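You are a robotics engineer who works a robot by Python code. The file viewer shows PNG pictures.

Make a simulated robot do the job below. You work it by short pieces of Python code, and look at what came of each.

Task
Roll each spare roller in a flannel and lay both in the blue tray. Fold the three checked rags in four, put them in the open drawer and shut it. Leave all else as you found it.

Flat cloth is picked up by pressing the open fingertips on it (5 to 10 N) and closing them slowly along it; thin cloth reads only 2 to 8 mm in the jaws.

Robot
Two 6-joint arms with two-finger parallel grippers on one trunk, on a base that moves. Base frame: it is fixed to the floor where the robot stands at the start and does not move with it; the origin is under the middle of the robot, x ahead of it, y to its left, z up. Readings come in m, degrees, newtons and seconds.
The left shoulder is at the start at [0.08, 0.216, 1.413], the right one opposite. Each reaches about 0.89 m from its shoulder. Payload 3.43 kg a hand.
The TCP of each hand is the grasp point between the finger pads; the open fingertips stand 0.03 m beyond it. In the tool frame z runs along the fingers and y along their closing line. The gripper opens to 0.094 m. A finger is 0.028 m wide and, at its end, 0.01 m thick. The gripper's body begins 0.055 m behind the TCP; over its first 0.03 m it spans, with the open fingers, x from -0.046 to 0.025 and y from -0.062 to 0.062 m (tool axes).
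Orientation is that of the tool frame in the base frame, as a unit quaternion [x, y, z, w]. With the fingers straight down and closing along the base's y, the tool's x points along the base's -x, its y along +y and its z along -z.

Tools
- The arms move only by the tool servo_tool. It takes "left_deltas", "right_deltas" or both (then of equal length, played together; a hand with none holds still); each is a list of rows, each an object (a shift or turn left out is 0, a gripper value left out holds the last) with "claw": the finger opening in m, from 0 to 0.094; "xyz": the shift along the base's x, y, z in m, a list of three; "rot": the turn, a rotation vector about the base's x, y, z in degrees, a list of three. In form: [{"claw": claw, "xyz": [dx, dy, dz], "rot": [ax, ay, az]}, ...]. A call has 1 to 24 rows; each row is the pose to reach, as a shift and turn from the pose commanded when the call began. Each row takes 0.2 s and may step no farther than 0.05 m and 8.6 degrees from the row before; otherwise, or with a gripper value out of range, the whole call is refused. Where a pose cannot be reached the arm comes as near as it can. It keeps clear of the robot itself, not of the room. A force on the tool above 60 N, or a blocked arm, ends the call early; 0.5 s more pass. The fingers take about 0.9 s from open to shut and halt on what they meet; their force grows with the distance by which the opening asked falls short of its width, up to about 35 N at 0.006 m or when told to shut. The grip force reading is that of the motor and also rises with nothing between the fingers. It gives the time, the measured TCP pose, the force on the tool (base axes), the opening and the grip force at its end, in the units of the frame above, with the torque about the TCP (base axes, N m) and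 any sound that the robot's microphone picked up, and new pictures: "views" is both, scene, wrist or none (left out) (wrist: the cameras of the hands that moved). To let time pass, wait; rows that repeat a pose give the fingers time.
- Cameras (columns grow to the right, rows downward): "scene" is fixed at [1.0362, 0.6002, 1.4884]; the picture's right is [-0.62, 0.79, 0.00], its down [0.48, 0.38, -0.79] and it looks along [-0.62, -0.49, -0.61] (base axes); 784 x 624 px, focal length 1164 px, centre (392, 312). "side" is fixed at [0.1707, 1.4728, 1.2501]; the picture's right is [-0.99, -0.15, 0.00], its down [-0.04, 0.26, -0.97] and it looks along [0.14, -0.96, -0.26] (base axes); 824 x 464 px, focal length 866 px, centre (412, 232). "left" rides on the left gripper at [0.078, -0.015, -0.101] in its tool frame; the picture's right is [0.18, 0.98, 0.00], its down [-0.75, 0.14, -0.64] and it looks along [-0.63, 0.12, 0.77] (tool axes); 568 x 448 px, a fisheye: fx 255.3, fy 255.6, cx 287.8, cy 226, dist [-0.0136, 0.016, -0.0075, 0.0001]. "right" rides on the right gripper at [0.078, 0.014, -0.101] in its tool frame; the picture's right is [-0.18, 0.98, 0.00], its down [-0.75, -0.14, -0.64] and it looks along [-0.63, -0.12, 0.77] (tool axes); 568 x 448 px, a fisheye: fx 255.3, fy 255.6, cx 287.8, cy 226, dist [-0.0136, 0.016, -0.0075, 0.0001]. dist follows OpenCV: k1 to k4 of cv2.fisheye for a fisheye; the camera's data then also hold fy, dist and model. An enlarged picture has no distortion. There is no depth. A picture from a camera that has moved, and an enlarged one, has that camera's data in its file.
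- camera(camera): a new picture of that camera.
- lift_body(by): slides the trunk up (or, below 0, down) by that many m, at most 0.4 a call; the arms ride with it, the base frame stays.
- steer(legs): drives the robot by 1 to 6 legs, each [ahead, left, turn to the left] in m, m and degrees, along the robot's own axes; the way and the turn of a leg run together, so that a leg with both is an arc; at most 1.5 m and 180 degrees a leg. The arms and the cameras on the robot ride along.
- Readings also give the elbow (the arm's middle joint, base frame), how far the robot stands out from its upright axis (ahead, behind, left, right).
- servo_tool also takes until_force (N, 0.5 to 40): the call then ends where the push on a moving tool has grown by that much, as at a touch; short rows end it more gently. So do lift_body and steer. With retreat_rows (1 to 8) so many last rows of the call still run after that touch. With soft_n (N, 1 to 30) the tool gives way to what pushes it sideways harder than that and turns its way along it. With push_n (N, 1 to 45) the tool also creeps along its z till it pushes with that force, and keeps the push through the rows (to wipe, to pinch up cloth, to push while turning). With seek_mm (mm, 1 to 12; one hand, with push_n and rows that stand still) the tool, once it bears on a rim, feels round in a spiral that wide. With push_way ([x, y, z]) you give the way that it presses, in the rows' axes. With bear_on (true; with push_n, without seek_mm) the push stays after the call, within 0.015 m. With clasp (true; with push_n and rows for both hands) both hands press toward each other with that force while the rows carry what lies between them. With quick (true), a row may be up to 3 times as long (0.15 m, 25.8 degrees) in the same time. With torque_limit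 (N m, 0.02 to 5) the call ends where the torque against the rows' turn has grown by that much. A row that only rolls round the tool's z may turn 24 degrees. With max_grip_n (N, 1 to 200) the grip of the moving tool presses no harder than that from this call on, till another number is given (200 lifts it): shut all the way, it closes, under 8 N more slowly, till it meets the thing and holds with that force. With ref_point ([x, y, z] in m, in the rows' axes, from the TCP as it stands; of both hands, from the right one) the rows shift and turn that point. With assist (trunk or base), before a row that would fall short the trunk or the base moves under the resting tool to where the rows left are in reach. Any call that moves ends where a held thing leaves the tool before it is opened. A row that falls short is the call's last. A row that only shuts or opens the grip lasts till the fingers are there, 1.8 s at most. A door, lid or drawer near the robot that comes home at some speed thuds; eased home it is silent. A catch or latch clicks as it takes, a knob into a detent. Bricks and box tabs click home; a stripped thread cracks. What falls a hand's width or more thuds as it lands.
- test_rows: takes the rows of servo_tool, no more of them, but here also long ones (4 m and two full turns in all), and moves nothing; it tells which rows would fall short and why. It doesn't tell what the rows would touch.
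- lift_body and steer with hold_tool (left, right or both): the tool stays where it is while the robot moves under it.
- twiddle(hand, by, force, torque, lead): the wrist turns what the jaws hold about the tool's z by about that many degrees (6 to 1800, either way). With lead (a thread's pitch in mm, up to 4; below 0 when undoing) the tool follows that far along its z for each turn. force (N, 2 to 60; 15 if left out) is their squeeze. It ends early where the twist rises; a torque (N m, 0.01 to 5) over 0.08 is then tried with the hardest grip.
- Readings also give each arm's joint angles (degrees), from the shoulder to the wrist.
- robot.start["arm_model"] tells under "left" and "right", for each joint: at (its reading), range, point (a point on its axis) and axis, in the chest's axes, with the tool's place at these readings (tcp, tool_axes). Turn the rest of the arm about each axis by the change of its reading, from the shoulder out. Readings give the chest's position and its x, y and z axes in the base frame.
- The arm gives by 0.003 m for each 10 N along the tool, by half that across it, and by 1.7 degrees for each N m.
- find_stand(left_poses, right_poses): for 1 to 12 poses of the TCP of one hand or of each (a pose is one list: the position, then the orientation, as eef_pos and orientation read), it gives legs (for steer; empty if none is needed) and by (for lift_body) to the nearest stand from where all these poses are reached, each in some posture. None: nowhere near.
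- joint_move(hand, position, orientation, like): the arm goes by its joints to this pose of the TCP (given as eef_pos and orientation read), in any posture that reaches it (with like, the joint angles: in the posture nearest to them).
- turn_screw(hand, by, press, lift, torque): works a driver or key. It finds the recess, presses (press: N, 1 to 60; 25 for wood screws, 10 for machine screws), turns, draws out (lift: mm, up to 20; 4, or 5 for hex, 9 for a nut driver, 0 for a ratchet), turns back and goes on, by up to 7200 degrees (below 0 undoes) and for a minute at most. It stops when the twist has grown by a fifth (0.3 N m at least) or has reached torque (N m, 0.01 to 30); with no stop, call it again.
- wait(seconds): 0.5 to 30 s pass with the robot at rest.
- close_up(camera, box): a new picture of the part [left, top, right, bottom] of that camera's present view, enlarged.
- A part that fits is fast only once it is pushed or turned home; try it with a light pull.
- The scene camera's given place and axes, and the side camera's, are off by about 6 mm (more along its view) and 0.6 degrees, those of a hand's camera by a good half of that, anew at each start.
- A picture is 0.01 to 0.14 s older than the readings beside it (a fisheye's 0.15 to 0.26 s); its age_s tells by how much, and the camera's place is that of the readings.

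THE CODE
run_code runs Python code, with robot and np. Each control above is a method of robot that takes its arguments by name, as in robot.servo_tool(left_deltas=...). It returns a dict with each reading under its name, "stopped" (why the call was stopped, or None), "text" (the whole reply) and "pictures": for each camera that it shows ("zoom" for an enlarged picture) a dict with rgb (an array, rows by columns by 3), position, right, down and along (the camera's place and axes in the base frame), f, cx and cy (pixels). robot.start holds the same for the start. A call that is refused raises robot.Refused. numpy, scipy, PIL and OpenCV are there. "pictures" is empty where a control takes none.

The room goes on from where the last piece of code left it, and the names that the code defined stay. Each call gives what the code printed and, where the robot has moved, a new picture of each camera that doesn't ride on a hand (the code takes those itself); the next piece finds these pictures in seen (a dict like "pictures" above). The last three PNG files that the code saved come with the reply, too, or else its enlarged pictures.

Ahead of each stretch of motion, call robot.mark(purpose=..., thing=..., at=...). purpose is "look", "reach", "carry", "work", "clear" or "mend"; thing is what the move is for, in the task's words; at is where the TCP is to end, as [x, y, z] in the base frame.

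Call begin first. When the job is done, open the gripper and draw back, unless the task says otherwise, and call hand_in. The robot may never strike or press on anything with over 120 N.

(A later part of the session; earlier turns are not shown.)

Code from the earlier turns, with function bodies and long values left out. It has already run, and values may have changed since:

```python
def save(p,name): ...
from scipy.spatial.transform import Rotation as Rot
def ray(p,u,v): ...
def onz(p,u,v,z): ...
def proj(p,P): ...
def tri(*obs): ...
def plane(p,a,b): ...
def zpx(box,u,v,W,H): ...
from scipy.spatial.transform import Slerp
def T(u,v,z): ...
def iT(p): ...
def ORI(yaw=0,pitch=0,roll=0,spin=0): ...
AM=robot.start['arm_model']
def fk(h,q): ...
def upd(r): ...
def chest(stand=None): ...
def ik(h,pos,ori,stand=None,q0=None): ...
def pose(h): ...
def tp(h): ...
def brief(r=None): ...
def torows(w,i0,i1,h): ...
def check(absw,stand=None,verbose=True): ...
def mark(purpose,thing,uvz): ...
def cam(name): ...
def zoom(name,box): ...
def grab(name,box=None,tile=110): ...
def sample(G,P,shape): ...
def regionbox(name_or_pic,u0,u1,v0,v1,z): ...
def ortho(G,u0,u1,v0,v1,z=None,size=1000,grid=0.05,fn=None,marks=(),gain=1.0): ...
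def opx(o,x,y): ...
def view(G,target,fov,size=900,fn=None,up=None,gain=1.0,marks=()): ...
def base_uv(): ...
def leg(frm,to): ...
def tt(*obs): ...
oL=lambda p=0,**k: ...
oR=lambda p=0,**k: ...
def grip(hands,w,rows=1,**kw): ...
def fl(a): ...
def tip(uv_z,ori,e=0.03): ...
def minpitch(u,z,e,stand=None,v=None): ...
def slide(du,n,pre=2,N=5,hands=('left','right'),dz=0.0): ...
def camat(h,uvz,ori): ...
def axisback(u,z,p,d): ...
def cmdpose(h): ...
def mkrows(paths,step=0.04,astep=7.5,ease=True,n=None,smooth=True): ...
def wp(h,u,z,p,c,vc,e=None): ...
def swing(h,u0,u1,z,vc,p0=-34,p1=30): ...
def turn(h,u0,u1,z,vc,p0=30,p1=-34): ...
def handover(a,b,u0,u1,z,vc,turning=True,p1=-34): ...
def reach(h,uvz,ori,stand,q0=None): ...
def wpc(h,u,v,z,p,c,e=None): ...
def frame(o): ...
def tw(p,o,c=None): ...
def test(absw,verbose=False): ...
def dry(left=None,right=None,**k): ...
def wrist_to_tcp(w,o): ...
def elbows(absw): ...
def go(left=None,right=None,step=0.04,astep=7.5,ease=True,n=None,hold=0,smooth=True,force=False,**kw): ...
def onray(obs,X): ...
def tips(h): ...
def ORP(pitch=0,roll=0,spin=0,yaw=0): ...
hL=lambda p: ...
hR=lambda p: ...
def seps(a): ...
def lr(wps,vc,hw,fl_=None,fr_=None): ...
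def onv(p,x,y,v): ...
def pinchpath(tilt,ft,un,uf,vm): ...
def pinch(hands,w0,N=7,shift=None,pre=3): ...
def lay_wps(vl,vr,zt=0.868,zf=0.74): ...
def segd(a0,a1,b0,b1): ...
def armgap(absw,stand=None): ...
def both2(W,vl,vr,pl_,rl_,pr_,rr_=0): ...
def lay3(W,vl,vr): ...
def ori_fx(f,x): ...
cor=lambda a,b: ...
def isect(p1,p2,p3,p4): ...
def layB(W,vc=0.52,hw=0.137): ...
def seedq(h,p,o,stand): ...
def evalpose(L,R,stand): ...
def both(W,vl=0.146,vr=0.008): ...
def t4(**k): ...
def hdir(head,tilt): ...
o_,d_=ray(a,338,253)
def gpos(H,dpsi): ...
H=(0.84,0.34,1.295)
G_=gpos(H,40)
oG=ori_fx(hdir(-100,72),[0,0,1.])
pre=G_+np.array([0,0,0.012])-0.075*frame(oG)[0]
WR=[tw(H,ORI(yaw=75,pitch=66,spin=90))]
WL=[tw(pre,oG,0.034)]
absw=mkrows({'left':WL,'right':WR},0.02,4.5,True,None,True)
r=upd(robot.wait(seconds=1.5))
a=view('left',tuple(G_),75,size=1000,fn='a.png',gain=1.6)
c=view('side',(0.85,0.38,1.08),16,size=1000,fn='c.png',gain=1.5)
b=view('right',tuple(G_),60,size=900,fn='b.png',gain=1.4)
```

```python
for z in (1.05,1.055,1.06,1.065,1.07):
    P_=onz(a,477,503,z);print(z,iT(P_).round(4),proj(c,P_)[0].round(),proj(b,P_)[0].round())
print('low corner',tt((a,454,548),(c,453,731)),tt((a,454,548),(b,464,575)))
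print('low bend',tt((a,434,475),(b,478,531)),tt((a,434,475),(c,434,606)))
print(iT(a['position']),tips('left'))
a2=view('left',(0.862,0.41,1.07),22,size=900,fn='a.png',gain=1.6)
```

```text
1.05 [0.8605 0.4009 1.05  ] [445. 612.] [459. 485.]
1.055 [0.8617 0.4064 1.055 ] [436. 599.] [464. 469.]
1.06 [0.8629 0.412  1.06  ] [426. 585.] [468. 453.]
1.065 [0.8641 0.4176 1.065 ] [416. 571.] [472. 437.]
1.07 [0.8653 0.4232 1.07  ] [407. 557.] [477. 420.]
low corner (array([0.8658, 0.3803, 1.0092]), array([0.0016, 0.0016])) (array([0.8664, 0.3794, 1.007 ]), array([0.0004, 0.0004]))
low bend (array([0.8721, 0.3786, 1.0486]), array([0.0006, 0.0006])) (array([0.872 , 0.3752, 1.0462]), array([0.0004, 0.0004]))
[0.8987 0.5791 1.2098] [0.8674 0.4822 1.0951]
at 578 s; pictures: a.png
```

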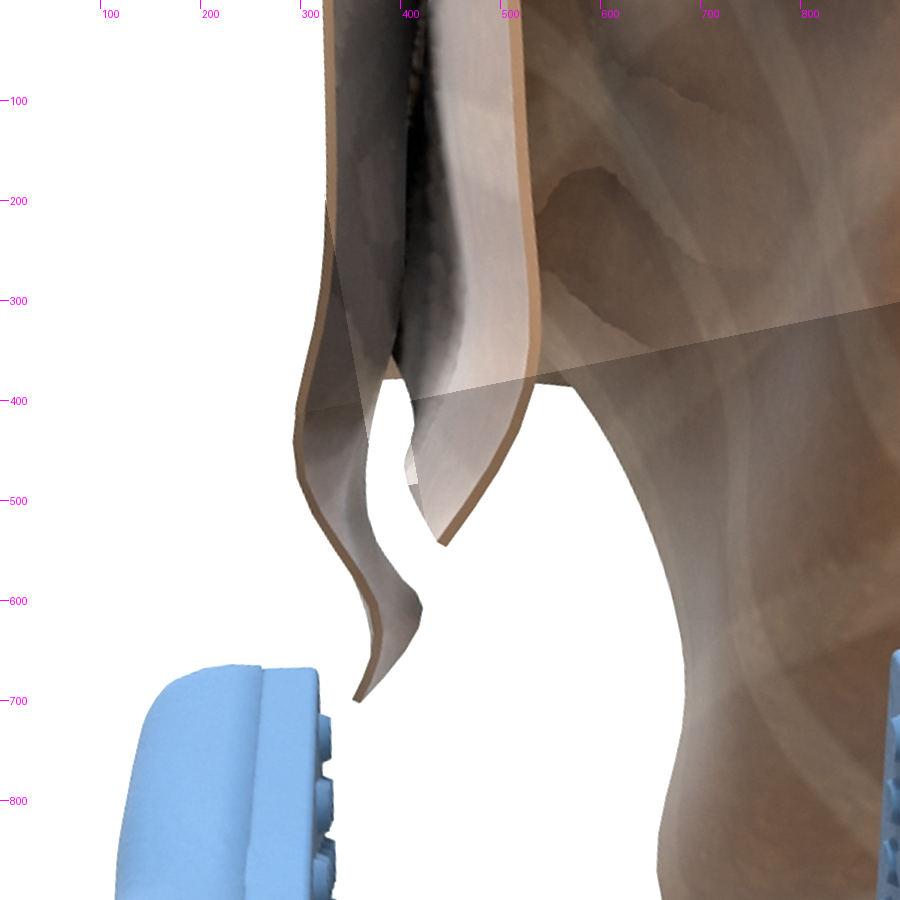

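```python
tg=np.array([0.8555,0.384,1.061])
mark('reach','brown checked rag',tuple(tg))
r=go(left=[tw(tg-0.045*frame(oG)[0],oG,0.028),tw(tg,oG,0.028)],step=0.025);brief(r)
a=view('left',tuple(tg+[0,0.01,0]),45,size=900,fn='a.png',gain=1.6)
b=view('right',tuple(tg),30,size=800,fn='b.png',gain=1.4)
```

```text
left uvz [0.8601 0.4125 1.07  ] z [-0.17 -0.94 -0.3 ] y [-0.98  0.18  0.  ] open 0.0275 grip 0.1 F [ 1.8  0.6 -1.7] q [-7.8, 12.4, 0.0, 80.2, 72.6, -92.5, 92.1]
right uvz [0.8333 0.3138 1.3074] z [ 0.23  0.88 -0.41] y [-0.11 -0.39 -0.91] open 0.002 grip 35.2 F [-0.5  0.6 -1.1] q [17.3, 13.7, 0.0, 130.1, 77.4, -110.9, -129.2]
chest [0.3842 0.4528 1.5002] head 15.6 t 580.2
  > left joints allow a turn about the tool's z of: [260.0, -80.0]
at 580 s; pictures: scene, side, a.png, b.png
```

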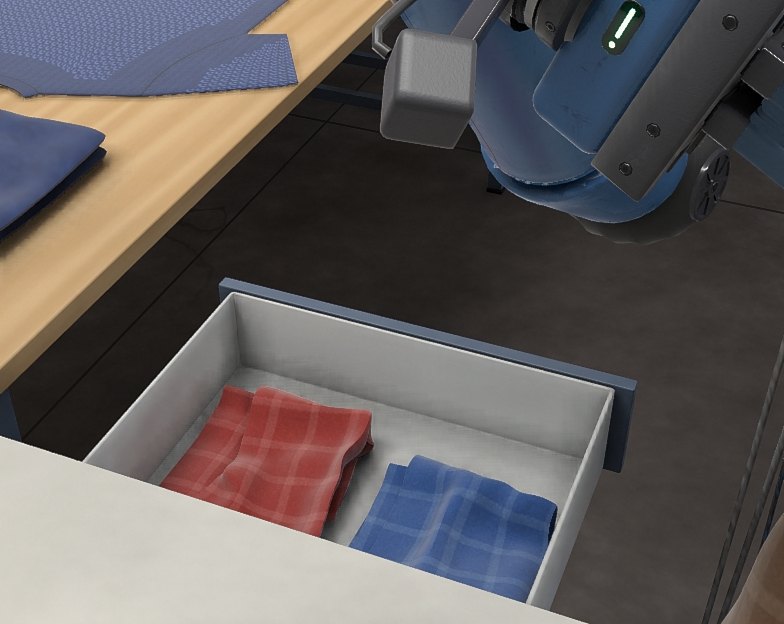

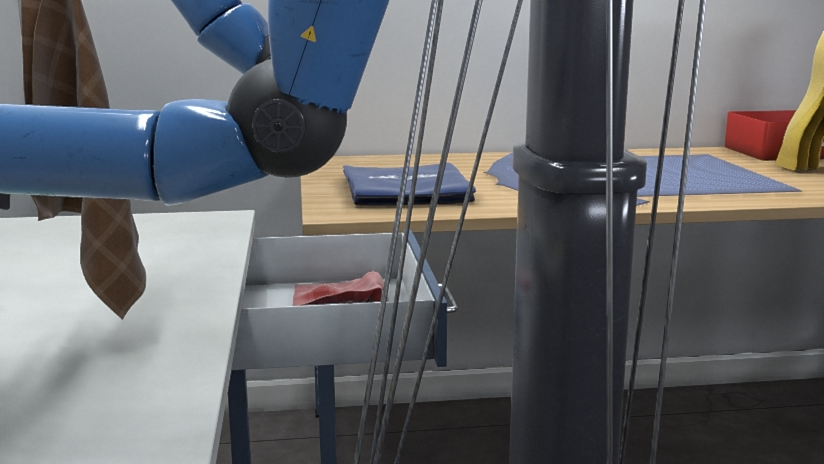

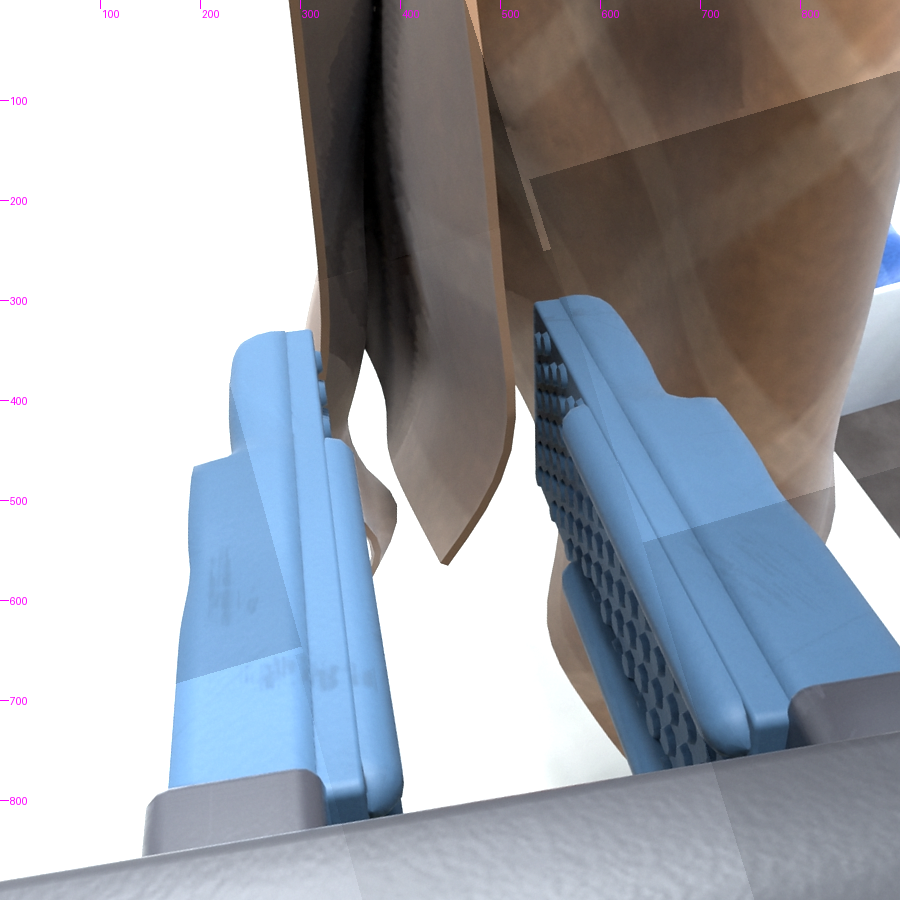

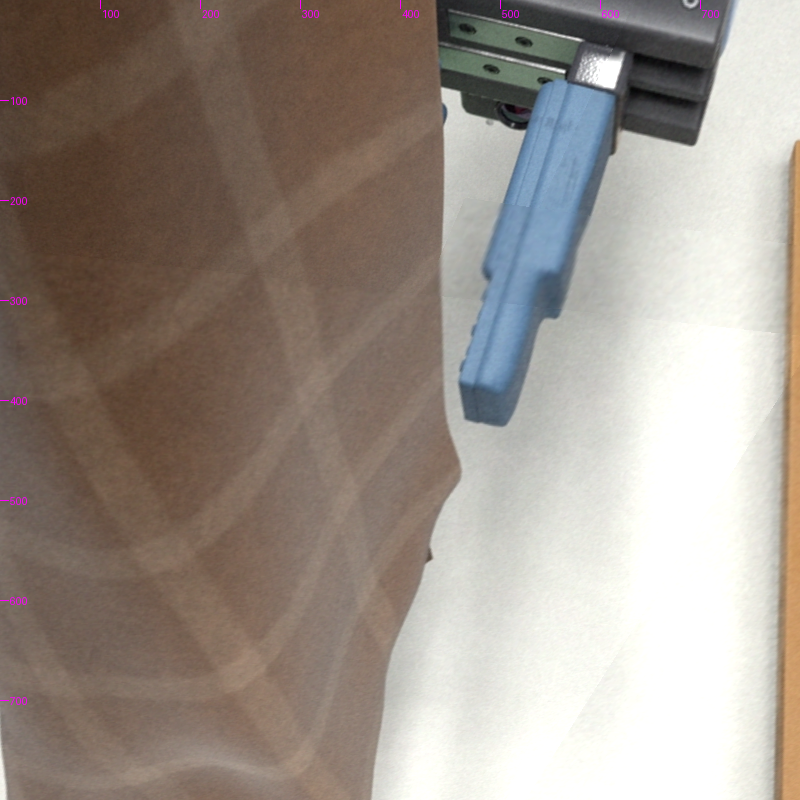

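```python
Gx,e=tt((a,446,564),(a2,443,544));print(Gx,e)
o_=pose('left')[1];f_,y_=frame(o_);x_=iT(o_.apply([1,0,0]));d=Gx-tips('left');print('G in tool: along',d@f_,'x',d@x_,'y',d@y_)
Bx,e=tt((a,510,420),(a2,533,355));d=Bx-tips('left');print('edge bend',d@f_,d@x_,d@y_,e)
d=np.array([0.872,0.377,1.048])-tips('left');print('other flap',d@f_,d@x_,d@y_)
```

```text
[0.8619 0.4089 1.0572] [0.0006 0.0006]
G in tool: along -0.02309765375864199 x -0.011199689167707867 y -0.002429526828860928
edge bend -0.021465698828885556 0.00810667381166342 0.006740010923023894 [0.0006 0.0006]
other flap 0.007955850543823343 -0.011064620362619446 -0.017956363150566236
at 580 s; pictures: none, as the robot has not moved
```

```python
r=grip('left',0.0);brief(r)
oLf=lambda p,**k:ORI(pitch=p,spin=90,**k)
om=Slerp([0,1],Rot.concatenate([oG,oLf(31)]))
WL=[tw((0.872,0.47,1.125),om(0.25)),tw((0.89,0.57,1.185),om(0.6)),tw((0.915,0.663,1.205),oLf(33))]
WR=[tw((0.86,0.345,1.292),ORI(yaw=55,pitch=60,spin=90)),tw((0.885,0.36,1.265),ORI(yaw=30,pitch=50,spin=90)),tw((0.915,0.377,1.19),ORI(yaw=0,pitch=32,spin=90))]
absw=mkrows({'left':WL,'right':WR},0.03,7,True,None,True);print(test(absw)['text']);print(armgap(absw));check(absw)
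print([round(float(np.linalg.norm((a_[0]+0.03*frame(a_[1])[0])-(b_[0]+0.03*frame(b_[1])[0]))),3) for a_,b_ in zip(absw['left'],absw['right'])])
```

```text
left uvz [0.8604 0.4124 1.07  ] z [-0.17 -0.94 -0.3 ] y [-0.98  0.17  0.  ] open 0.002 grip 34.9 F [ 1.8  0.5 -1.1] q [-7.8, 12.5, 0.0, 80.1, 72.6, -92.5, 92.1]
right uvz [0.8333 0.3136 1.3074] z [ 0.23  0.88 -0.41] y [-0.11 -0.39 -0.91] open 0.002 grip 35.0 F [-0.5  0.7 -1.1] q [17.3, 13.7, 0.0, 130.1, 77.4, -110.9, -129.2]
chest [0.3841 0.4526 1.5002] head 15.6 t 581.0
  > left joints allow a turn about the tool's z of: [260.0, -80.0]
left hand would fall short: row 8, 9, 10, 11, 12, 13, 14 (row 8: joint 5 at its end (1 is at the shoulder); short by 0.021 m and 6.0 degrees; another posture of the arm reaches the last pose; with assist the robot looks for a place from which the rows are in reach)
[0.259, 0.253, 0.245, 0.24, 0.238, 0.239, 0.238, 0.241, 0.245, 0.252, 0.26, 0.268, 0.275, 0.282, 0.286]
left rows 14 maxerr 12.5 bad [np.int64(8), np.int64(9), np.int64(10), np.int64(11), np.int64(12), np.int64(13)] qmin [  -7.8   10.5    0.    80.    -0.5 -115.    90.5] qmax [  3.7  13.7   0.  134.1  72.6 -92.5 108.6] maxdq 7.8
right rows 14 maxerr 0.0 bad [] qmin [ -23.7    9.1    0.   126.5  -13.  -111.7 -129.2] qmax [  17.3   15.6    0.   144.7   77.4 -105.   -74.9] maxdq 9.7
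[0.239, 0.232, 0.221, 0.213, 0.209, 0.208, 0.209, 0.212, 0.22, 0.232, 0.243, 0.255, 0.267, 0.28, 0.286]
at 581 s; pictures: scene, side
```

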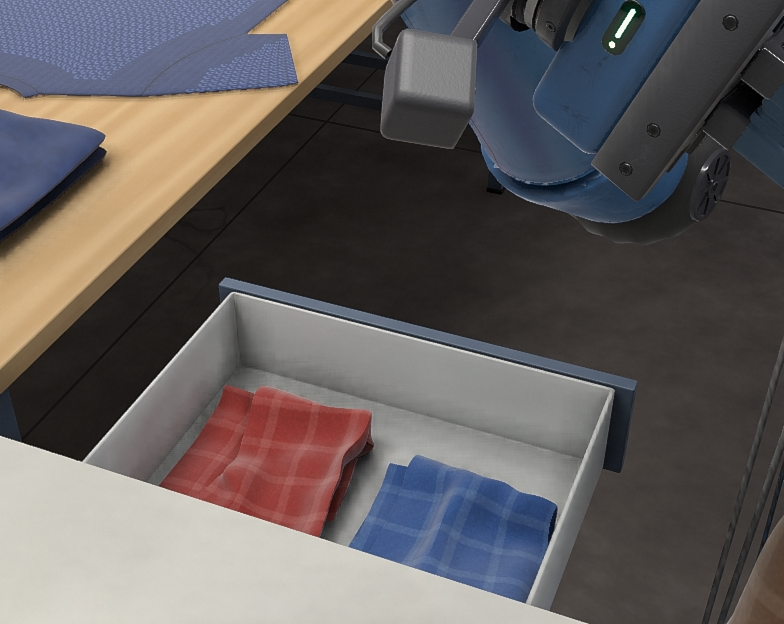

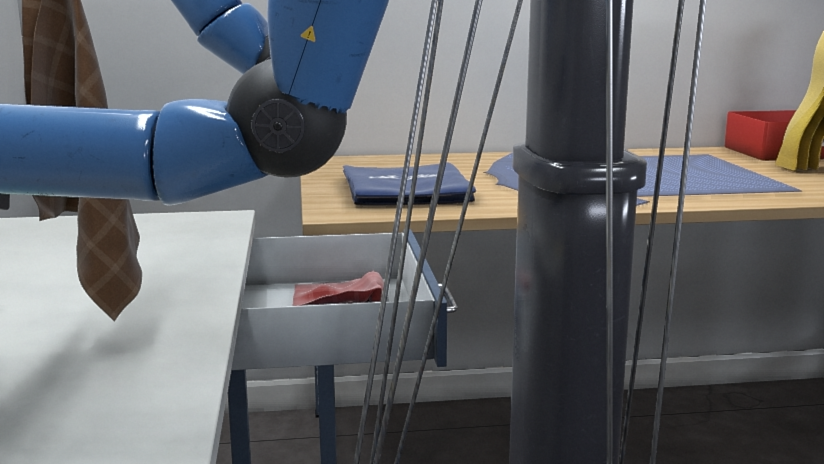

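```python
om=Slerp([0,1],Rot.concatenate([oG,oLf(52)]))
WL=[tw((0.872,0.47,1.125),om(0.25)),tw((0.89,0.57,1.18),om(0.6)),tw((0.92,0.663,1.20),oLf(36,roll=-6))]
WR=[tw((0.86,0.345,1.292),ORI(yaw=55,pitch=60,spin=90)),tw((0.885,0.36,1.265),ORI(yaw=30,pitch=50,spin=90)),tw((0.92,0.376,1.186),ORI(yaw=0,pitch=32,spin=90))]
mark('carry','brown checked rag',(0.905,0.52,1.22))
r=go(left=WL,right=WR,step=0.028,astep=6.5);brief(r)
r=upd(robot.wait(seconds=1))
b=view('right',(0.92,0.52,0.98),90,size=900,fn='b.png',gain=1.3)
a=view('left',(0.92,0.62,0.98),100,size=900,fn='a.png',gain=1.3)
```

```text
left uvz [0.9025 0.6651 1.2242] z [ 0.59 -0.09 -0.8 ] y [-0.81 -0.06 -0.59] open 0.002 grip 36.0 F [-1.4 -2.5 -0.1] q [3.2, 10.6, 0.0, 134.3, 6.9, -108.7, 93.3]
right uvz [0.9041 0.3762 1.211 ] z [ 0.53 -0.   -0.85] y [-0.85 -0.   -0.53] open 0.002 grip 35.6 F [ 0.6  1.7 -2.2] q [-23.3, 15.5, 0.0, 125.6, -12.8, -110.6, -75.1]
chest [0.3844 0.4528 1.5002] head 15.6 t 584.7
  > left joints allow a turn about the tool's z of: [260.0, -70.0]
  > right joints allow a turn about the tool's z of: [240.0, -90.0]
at 587 s; pictures: scene, side, b.png, a.png
```

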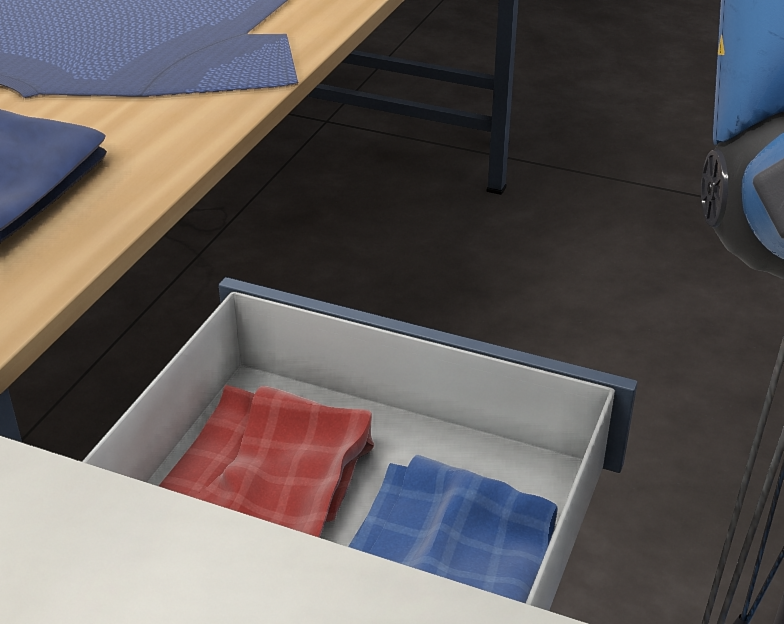

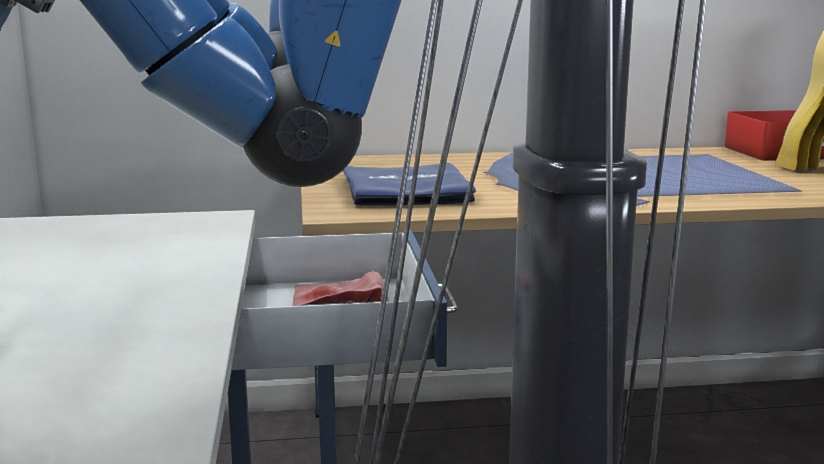

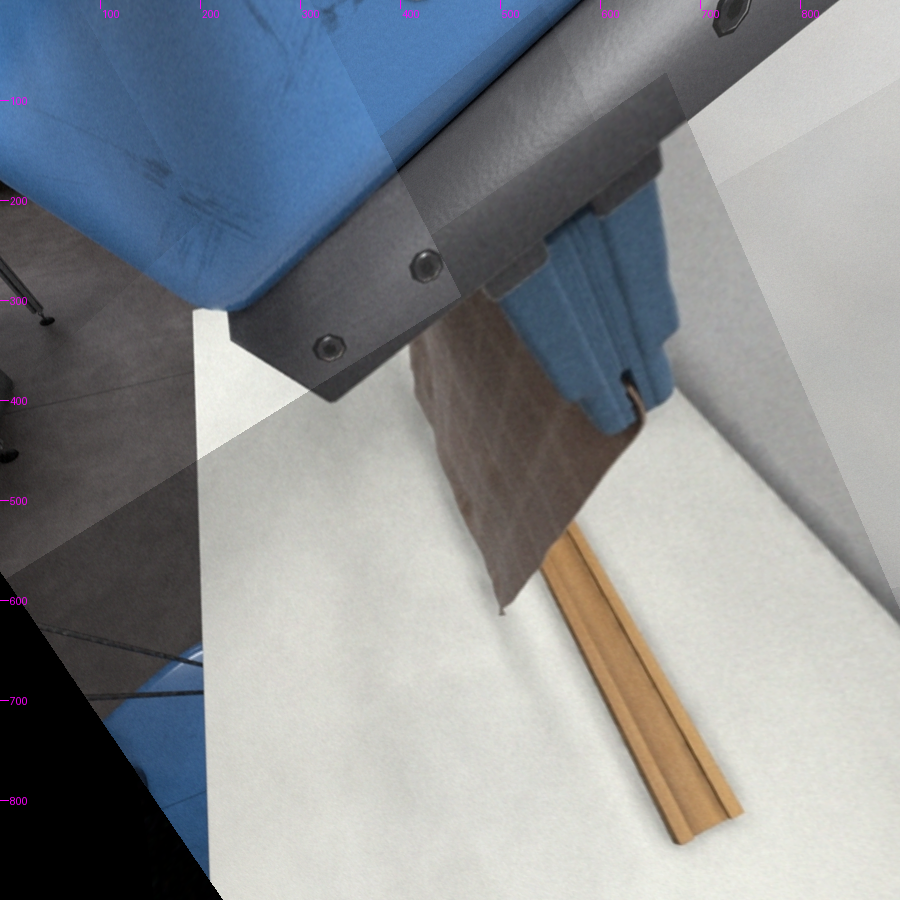

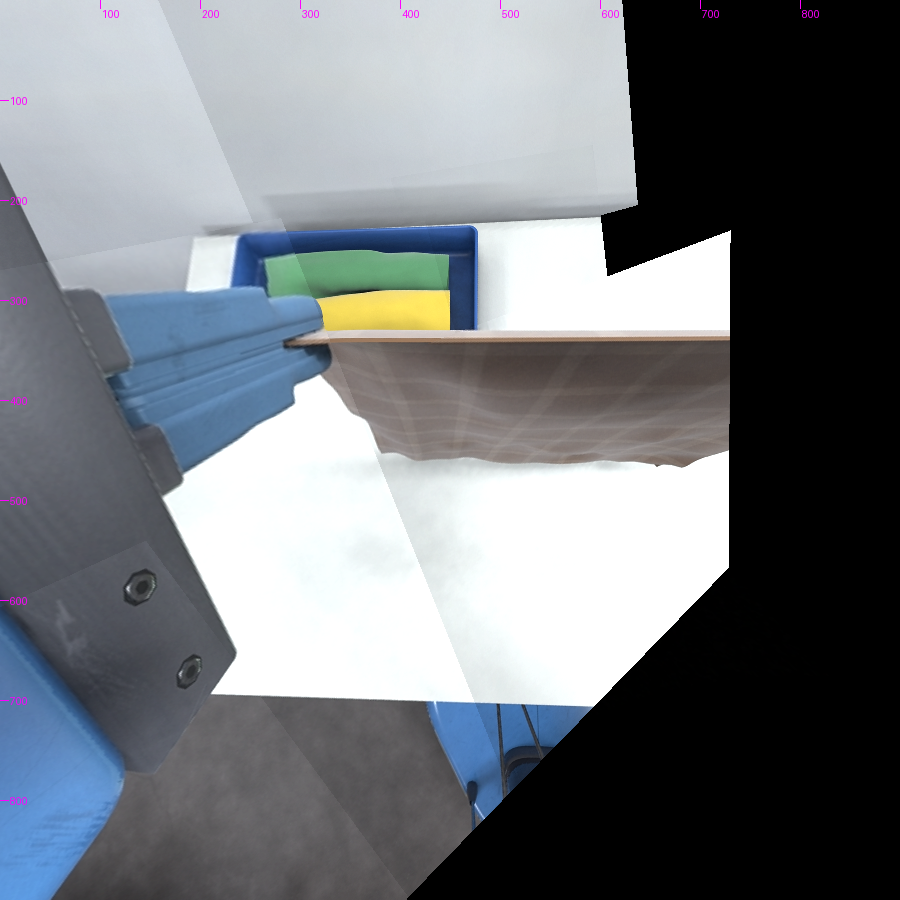

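```python
print('right low',tt((b,502,614),(a,684,467)))
print('left low',tt((a,381,453),(b,414,392)))
for z in (0.885,0.895,0.905): print(z,iT(onz(b,502,614,z)).round(3),iT(onz(a,381,453,z)).round(3))
print(tips('left'),tips('right'))
```

```text
right low (array([0.9117, 0.388 , 0.9343]), array([0.0031, 0.0031]))
left low (array([0.9402, 0.7151, 0.8596]), array([0.0003, 0.0003]))
0.885 [0.925 0.401 0.885] [0.936 0.709 0.885]
0.895 [0.923 0.398 0.895] [0.934 0.706 0.895]
0.905 [0.921 0.395 0.905] [0.932 0.704 0.905]
[0.9198 0.6623 1.2002] [0.9196 0.3758 1.1858]
at 587 s; pictures: none, as the robot has not moved
```

```python
def layC(W,vc=0.519,hw=0.144):
    return dict(left=[tw((ul,vc+hw+dv,zl),ORI(pitch=pl_,roll=-2,spin=90)) for ul,zl,pl_,ur,zr,pr_,dv in W],right=[tw((ur,vc-hw+dv,zr),ORI(pitch=pr_,roll=2,spin=90)) for ul,zl,pl_,ur,zr,pr_,dv in W])
W=[(0.95,1.166,30,0.95,1.158,30,0),(0.92,1.141,28,0.92,1.133,28,0),(0.862,1.115,26,0.862,1.107,26,0),(0.785,1.057,22,0.785,1.049,22,0),(0.684,0.974,14,0.686,0.966,14,0)]
P=layC(W)
absw=mkrows(P,0.03,7.5,True,None,True);print(test(absw)['text'],len(absw['left']))
mark('work','brown checked rag',(0.68,0.52,1.0))
r=go(**P,step=0.03)
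brief(r)
c=view('side',(0.78,0.52,0.9),20,size=1000,fn='c.png',gain=1.3)
ob=ortho('right',0.66,0.96,0.30,0.60,z=0.852,fn='b.png',grid=0.02,size=900,gain=1.3)
oa=ortho('left',0.66,0.96,0.44,0.74,z=0.852,fn='a.png',grid=0.02,size=900,gain=1.3)
```

```text
every row is in reach 15
left uvz [0.676  0.6647 1.0029] z [ 0.24 -0.03 -0.97] y [-0.97 -0.01 -0.24] open 0.002 grip 34.9 F [-0.  -3.   0.1] q [1.8, -31.4, 0.0, 133.4, 2.1, -88.0, 89.1]
right uvz [0.6776 0.3746 0.9955] z [ 0.24  0.03 -0.97] y [-0.97  0.01 -0.24] open 0.002 grip 34.9 F [ 1.5  2.7 -2. ] q [-39.1, -22.5, 0.0, 126.9, -7.4, -92.2, -52.1]
chest [0.3833 0.4525 1.5002] head 15.6 t 590.3
  > left joints allow a turn about the tool's z of: [260.0, -80.0]
  > right joints allow a turn about the tool's z of: [220.0, -120.0]
at 591 s; pictures: scene, side, c.png, b.png, a.png
```

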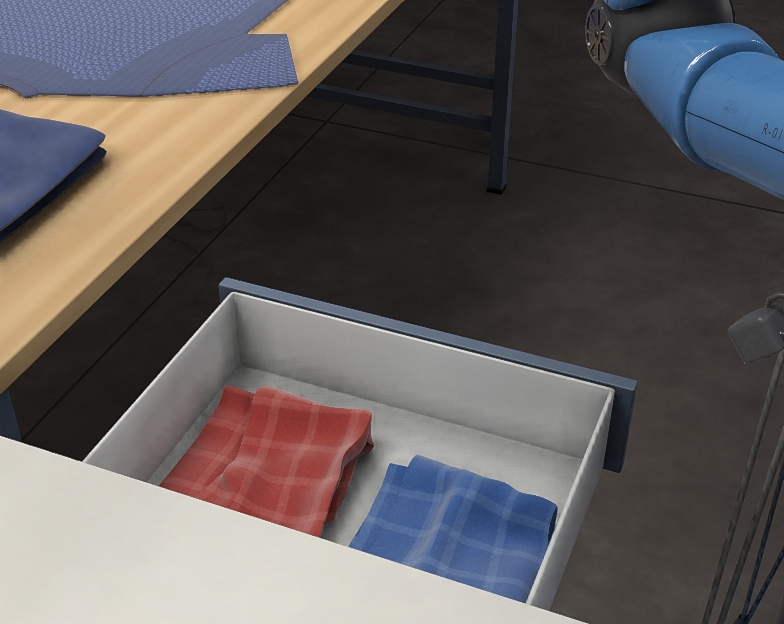

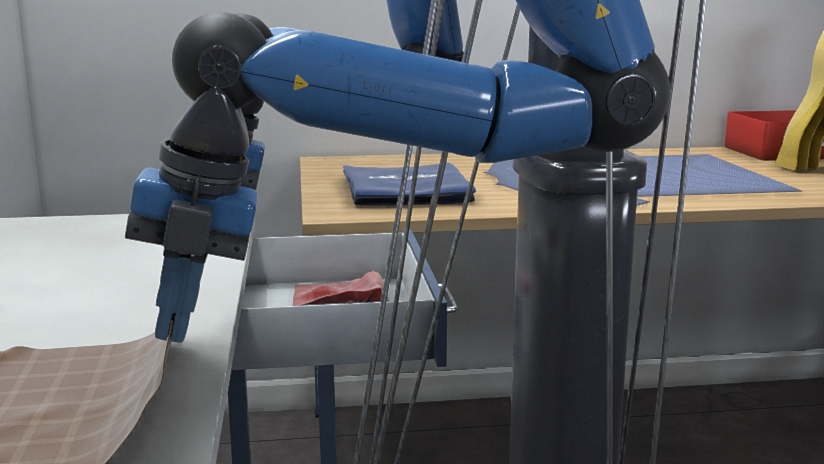

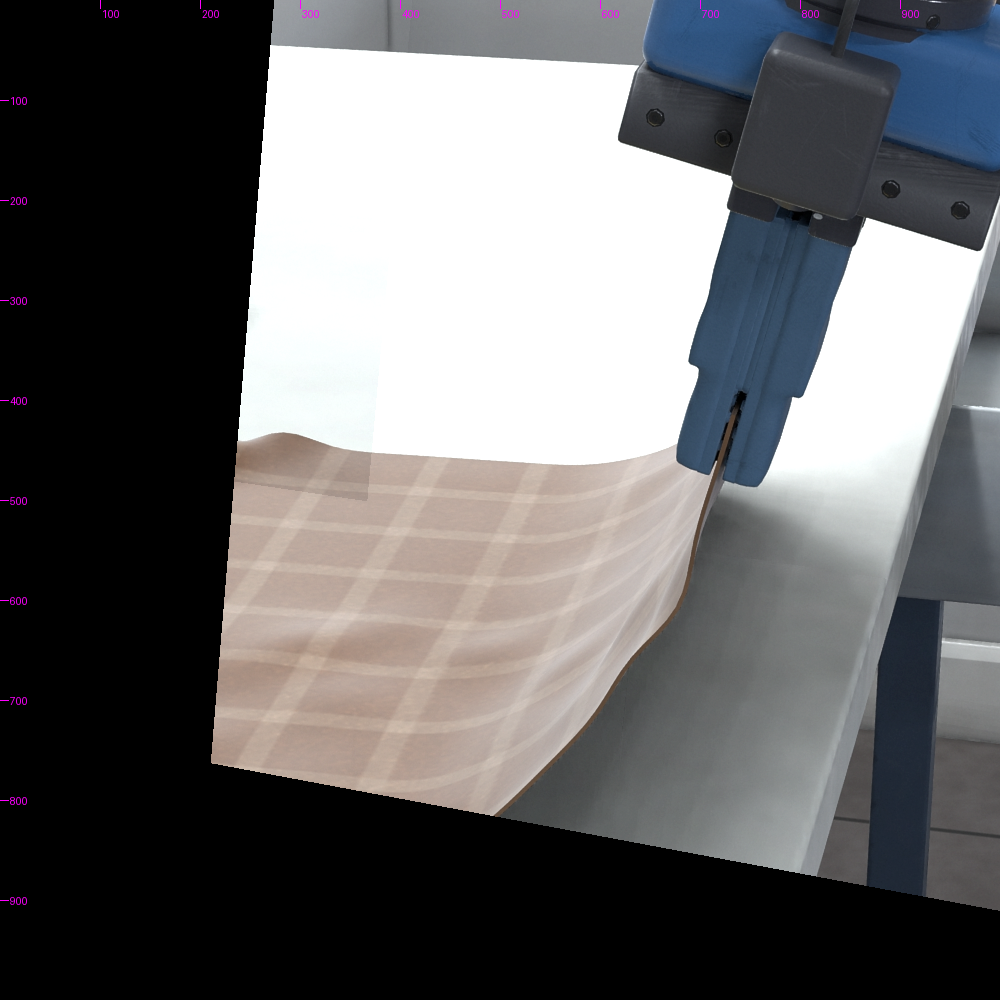

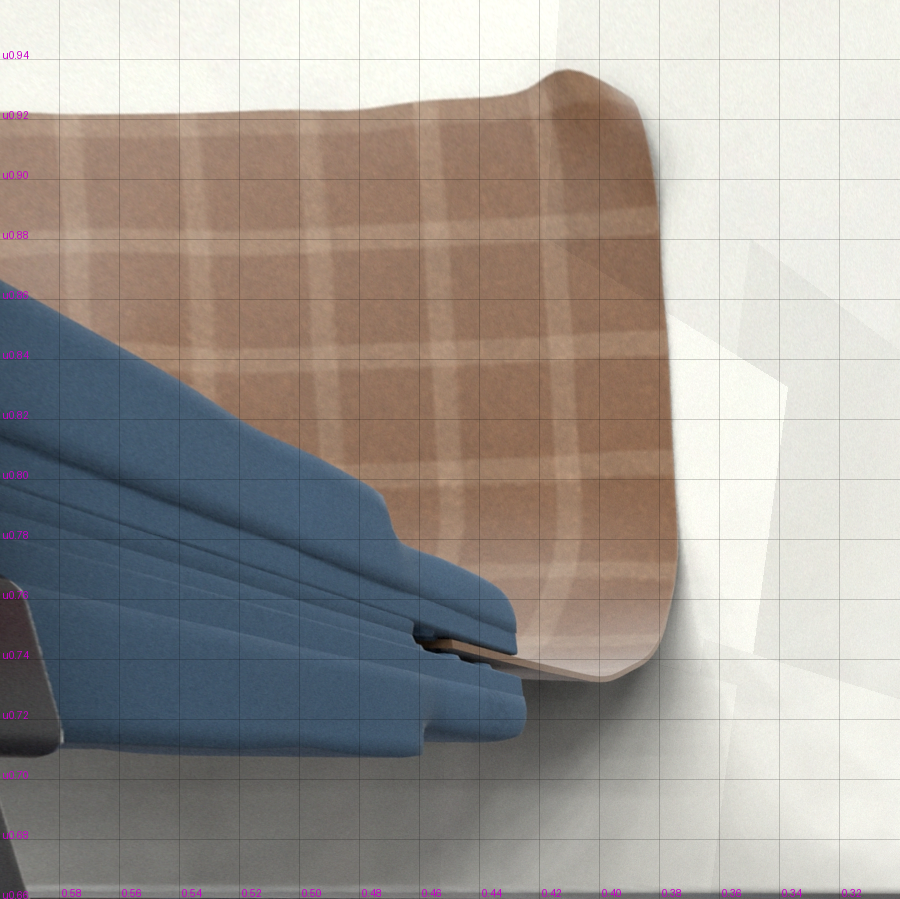

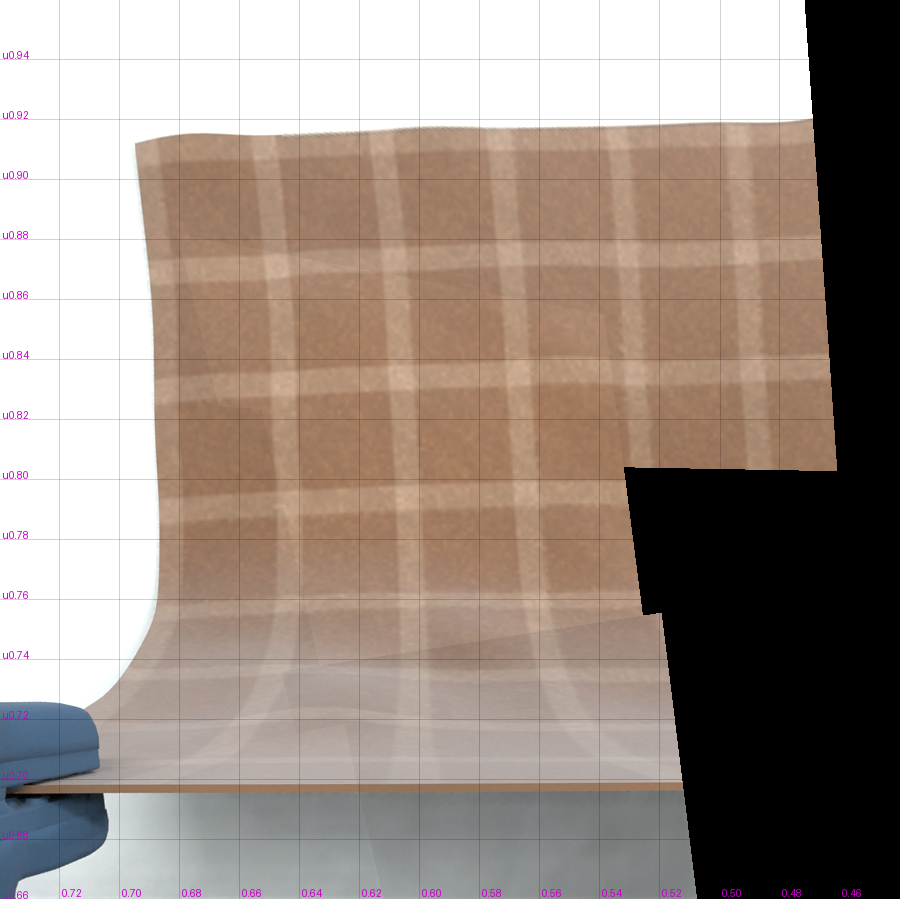

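```python
W=[(0.745,0.978,8,0.753,0.974,8,0.006),(0.815,0.955,-3,0.825,0.953,-3,0.013),(0.862,0.908,-14,0.872,0.907,-13,0.018),(0.877,0.864,-22,0.886,0.864,-20,0.0195)]
P=layC(W)
absw=mkrows(P,0.028,7.5,True,None,True);print(test(absw)['text'],len(absw['left']));check(absw)
mark('work','brown checked rag',(0.89,0.54,0.892))
r=go(**P,step=0.028)
brief(r)
c=view('side',(0.80,0.52,0.87),15,size=1000,fn='c.png',gain=1.2)
oa=ortho('left',0.70,0.96,0.48,0.74,z=0.856,fn='a.png',grid=0.02,size=850,gain=1.3)
ob=ortho('right',0.70,0.96,0.32,0.58,z=0.856,fn='b.png',grid=0.02,size=850,gain=1.3)
```

```text
every row is in reach 12
left rows 11 maxerr 0.0 bad [] qmin [   1.8  -31.3    0.    47.3    0.9 -109.    87. ] qmax [  3.2  28.    0.  133.4   2.3 -88.1  89.2] maxdq 15.1
right rows 11 maxerr 0.0 bad [] qmin [ -39.   -22.4    0.    34.5   -7.3 -106.1  -75.1] qmax [-17.1  35.6   0.  126.8   7.4 -88.9 -52.1] maxdq 16.5
left uvz [0.8896 0.6834 0.8927] z [-0.37 -0.03 -0.93] y [-0.93  0.01  0.37] open 0.002 grip 35.3 F [-0.8 -1.6  1.5] q [3.0, 28.0, 0.0, 47.6, 0.7, -97.6, 86.9]
right uvz [0.8972 0.3933 0.8919] z [-0.34  0.04 -0.94] y [-0.94 -0.02  0.34] open 0.002 grip 34.6 F [0.3 2.6 0.5] q [-17.0, 35.8, 0.0, 34.2, 7.6, -88.7, -75.6]
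chest [0.3833 0.4524 1.5002] head 15.6 t 593.5
  > left joints allow a turn about the tool's z of: [260.0, -80.0]
  > right joints allow a turn about the tool's z of: [240.0, -90.0]
at 594 s; pictures: scene, side, c.png, a.png, b.png
```

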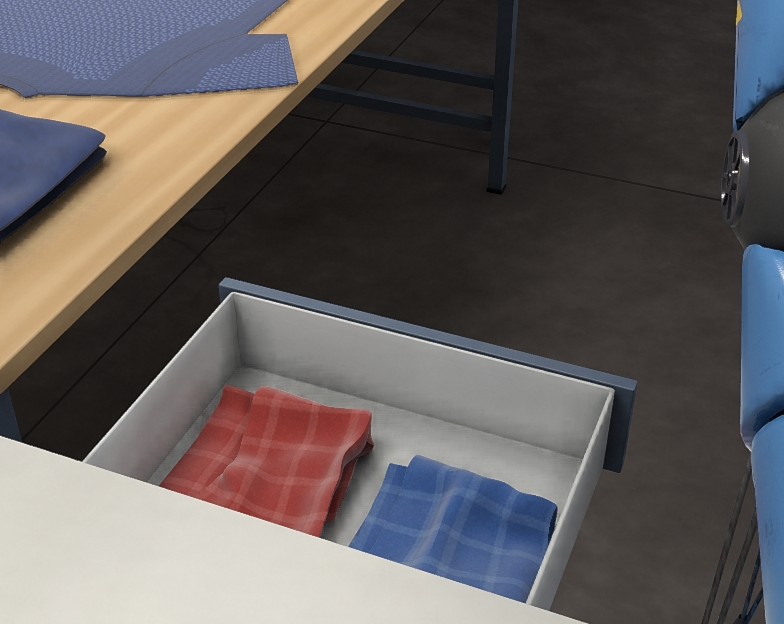

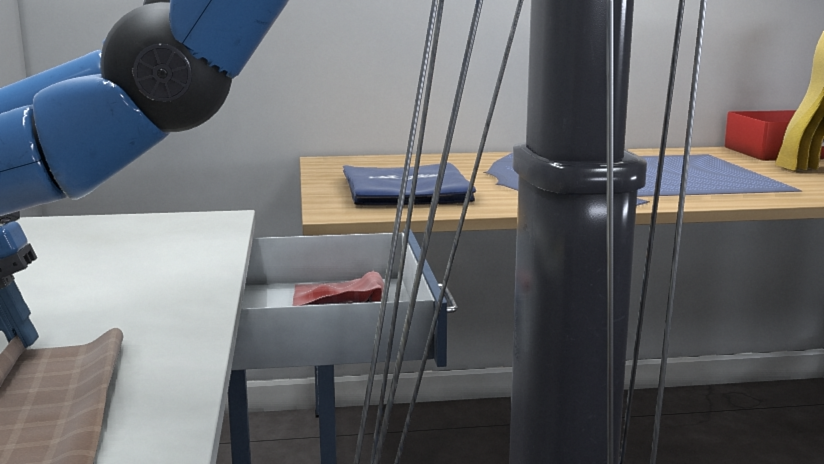

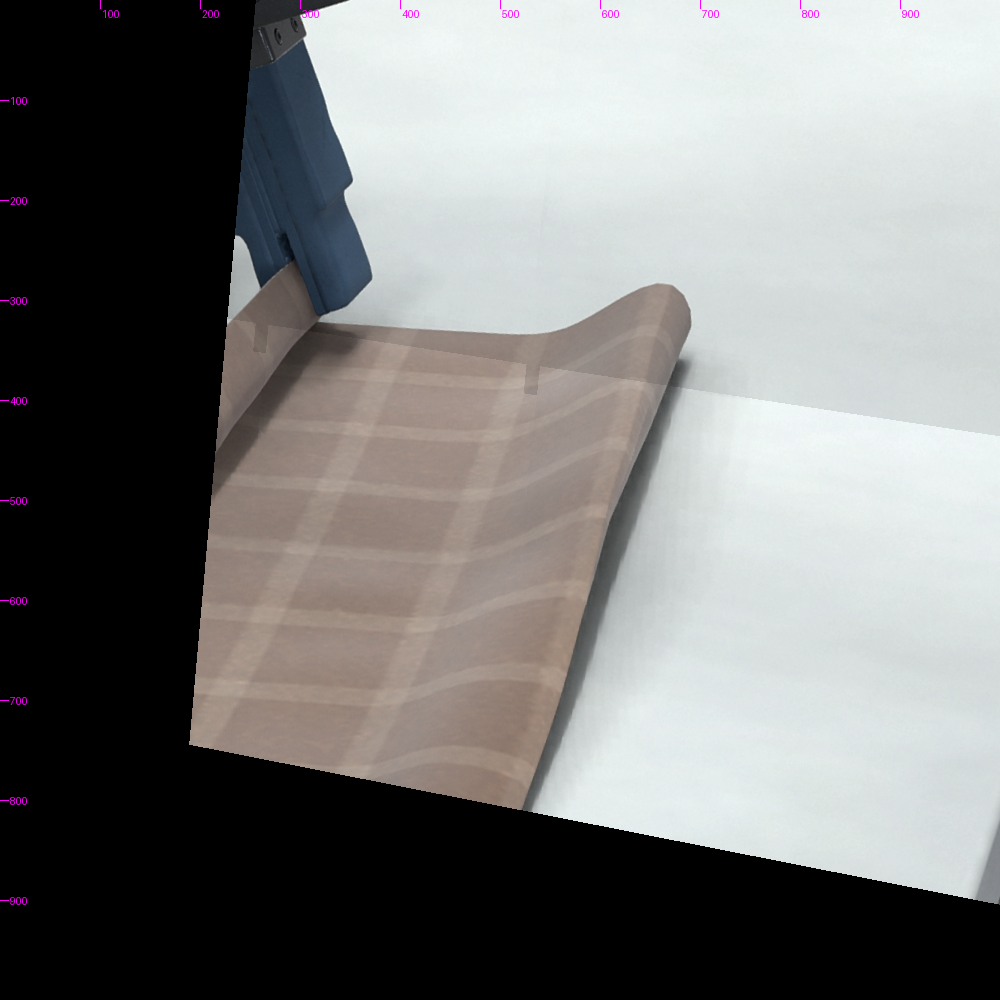

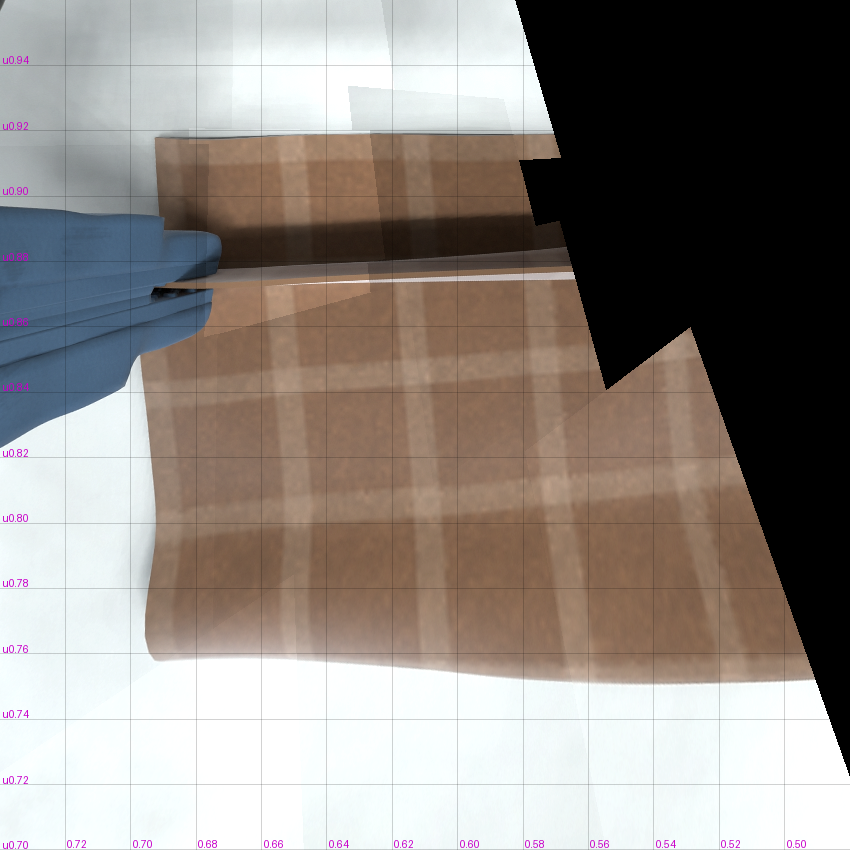

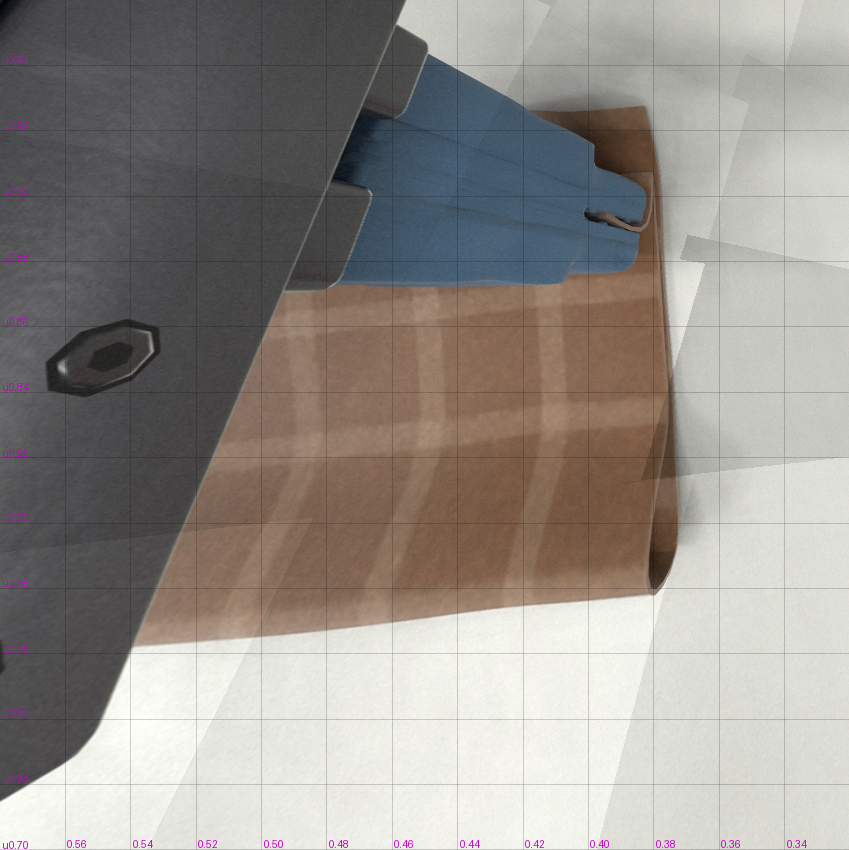

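```python
W=[(0.845,0.905,-12,0.85,0.90,-12,0.017),(0.78,0.955,0,0.78,0.947,0,0.012),(0.715,0.98,8,0.715,0.970,8,0.006)]
mark('mend','brown checked rag',(0.715,0.525,1.0))
r=go(**layC(W),step=0.035)
c=view('side',(0.78,0.52,0.89),17,size=800,fn='c.png',gain=1.2)
oa=ortho('left',0.68,0.96,0.46,0.74,z=0.852,fn='a.png',grid=0.02,size=850,gain=1.3)
ob=ortho('right',0.68,0.96,0.32,0.60,z=0.852,fn='b.png',grid=0.02,size=850,gain=1.3)
```

```text
at 596 s; pictures: scene, side, c.png, a.png, b.png
```

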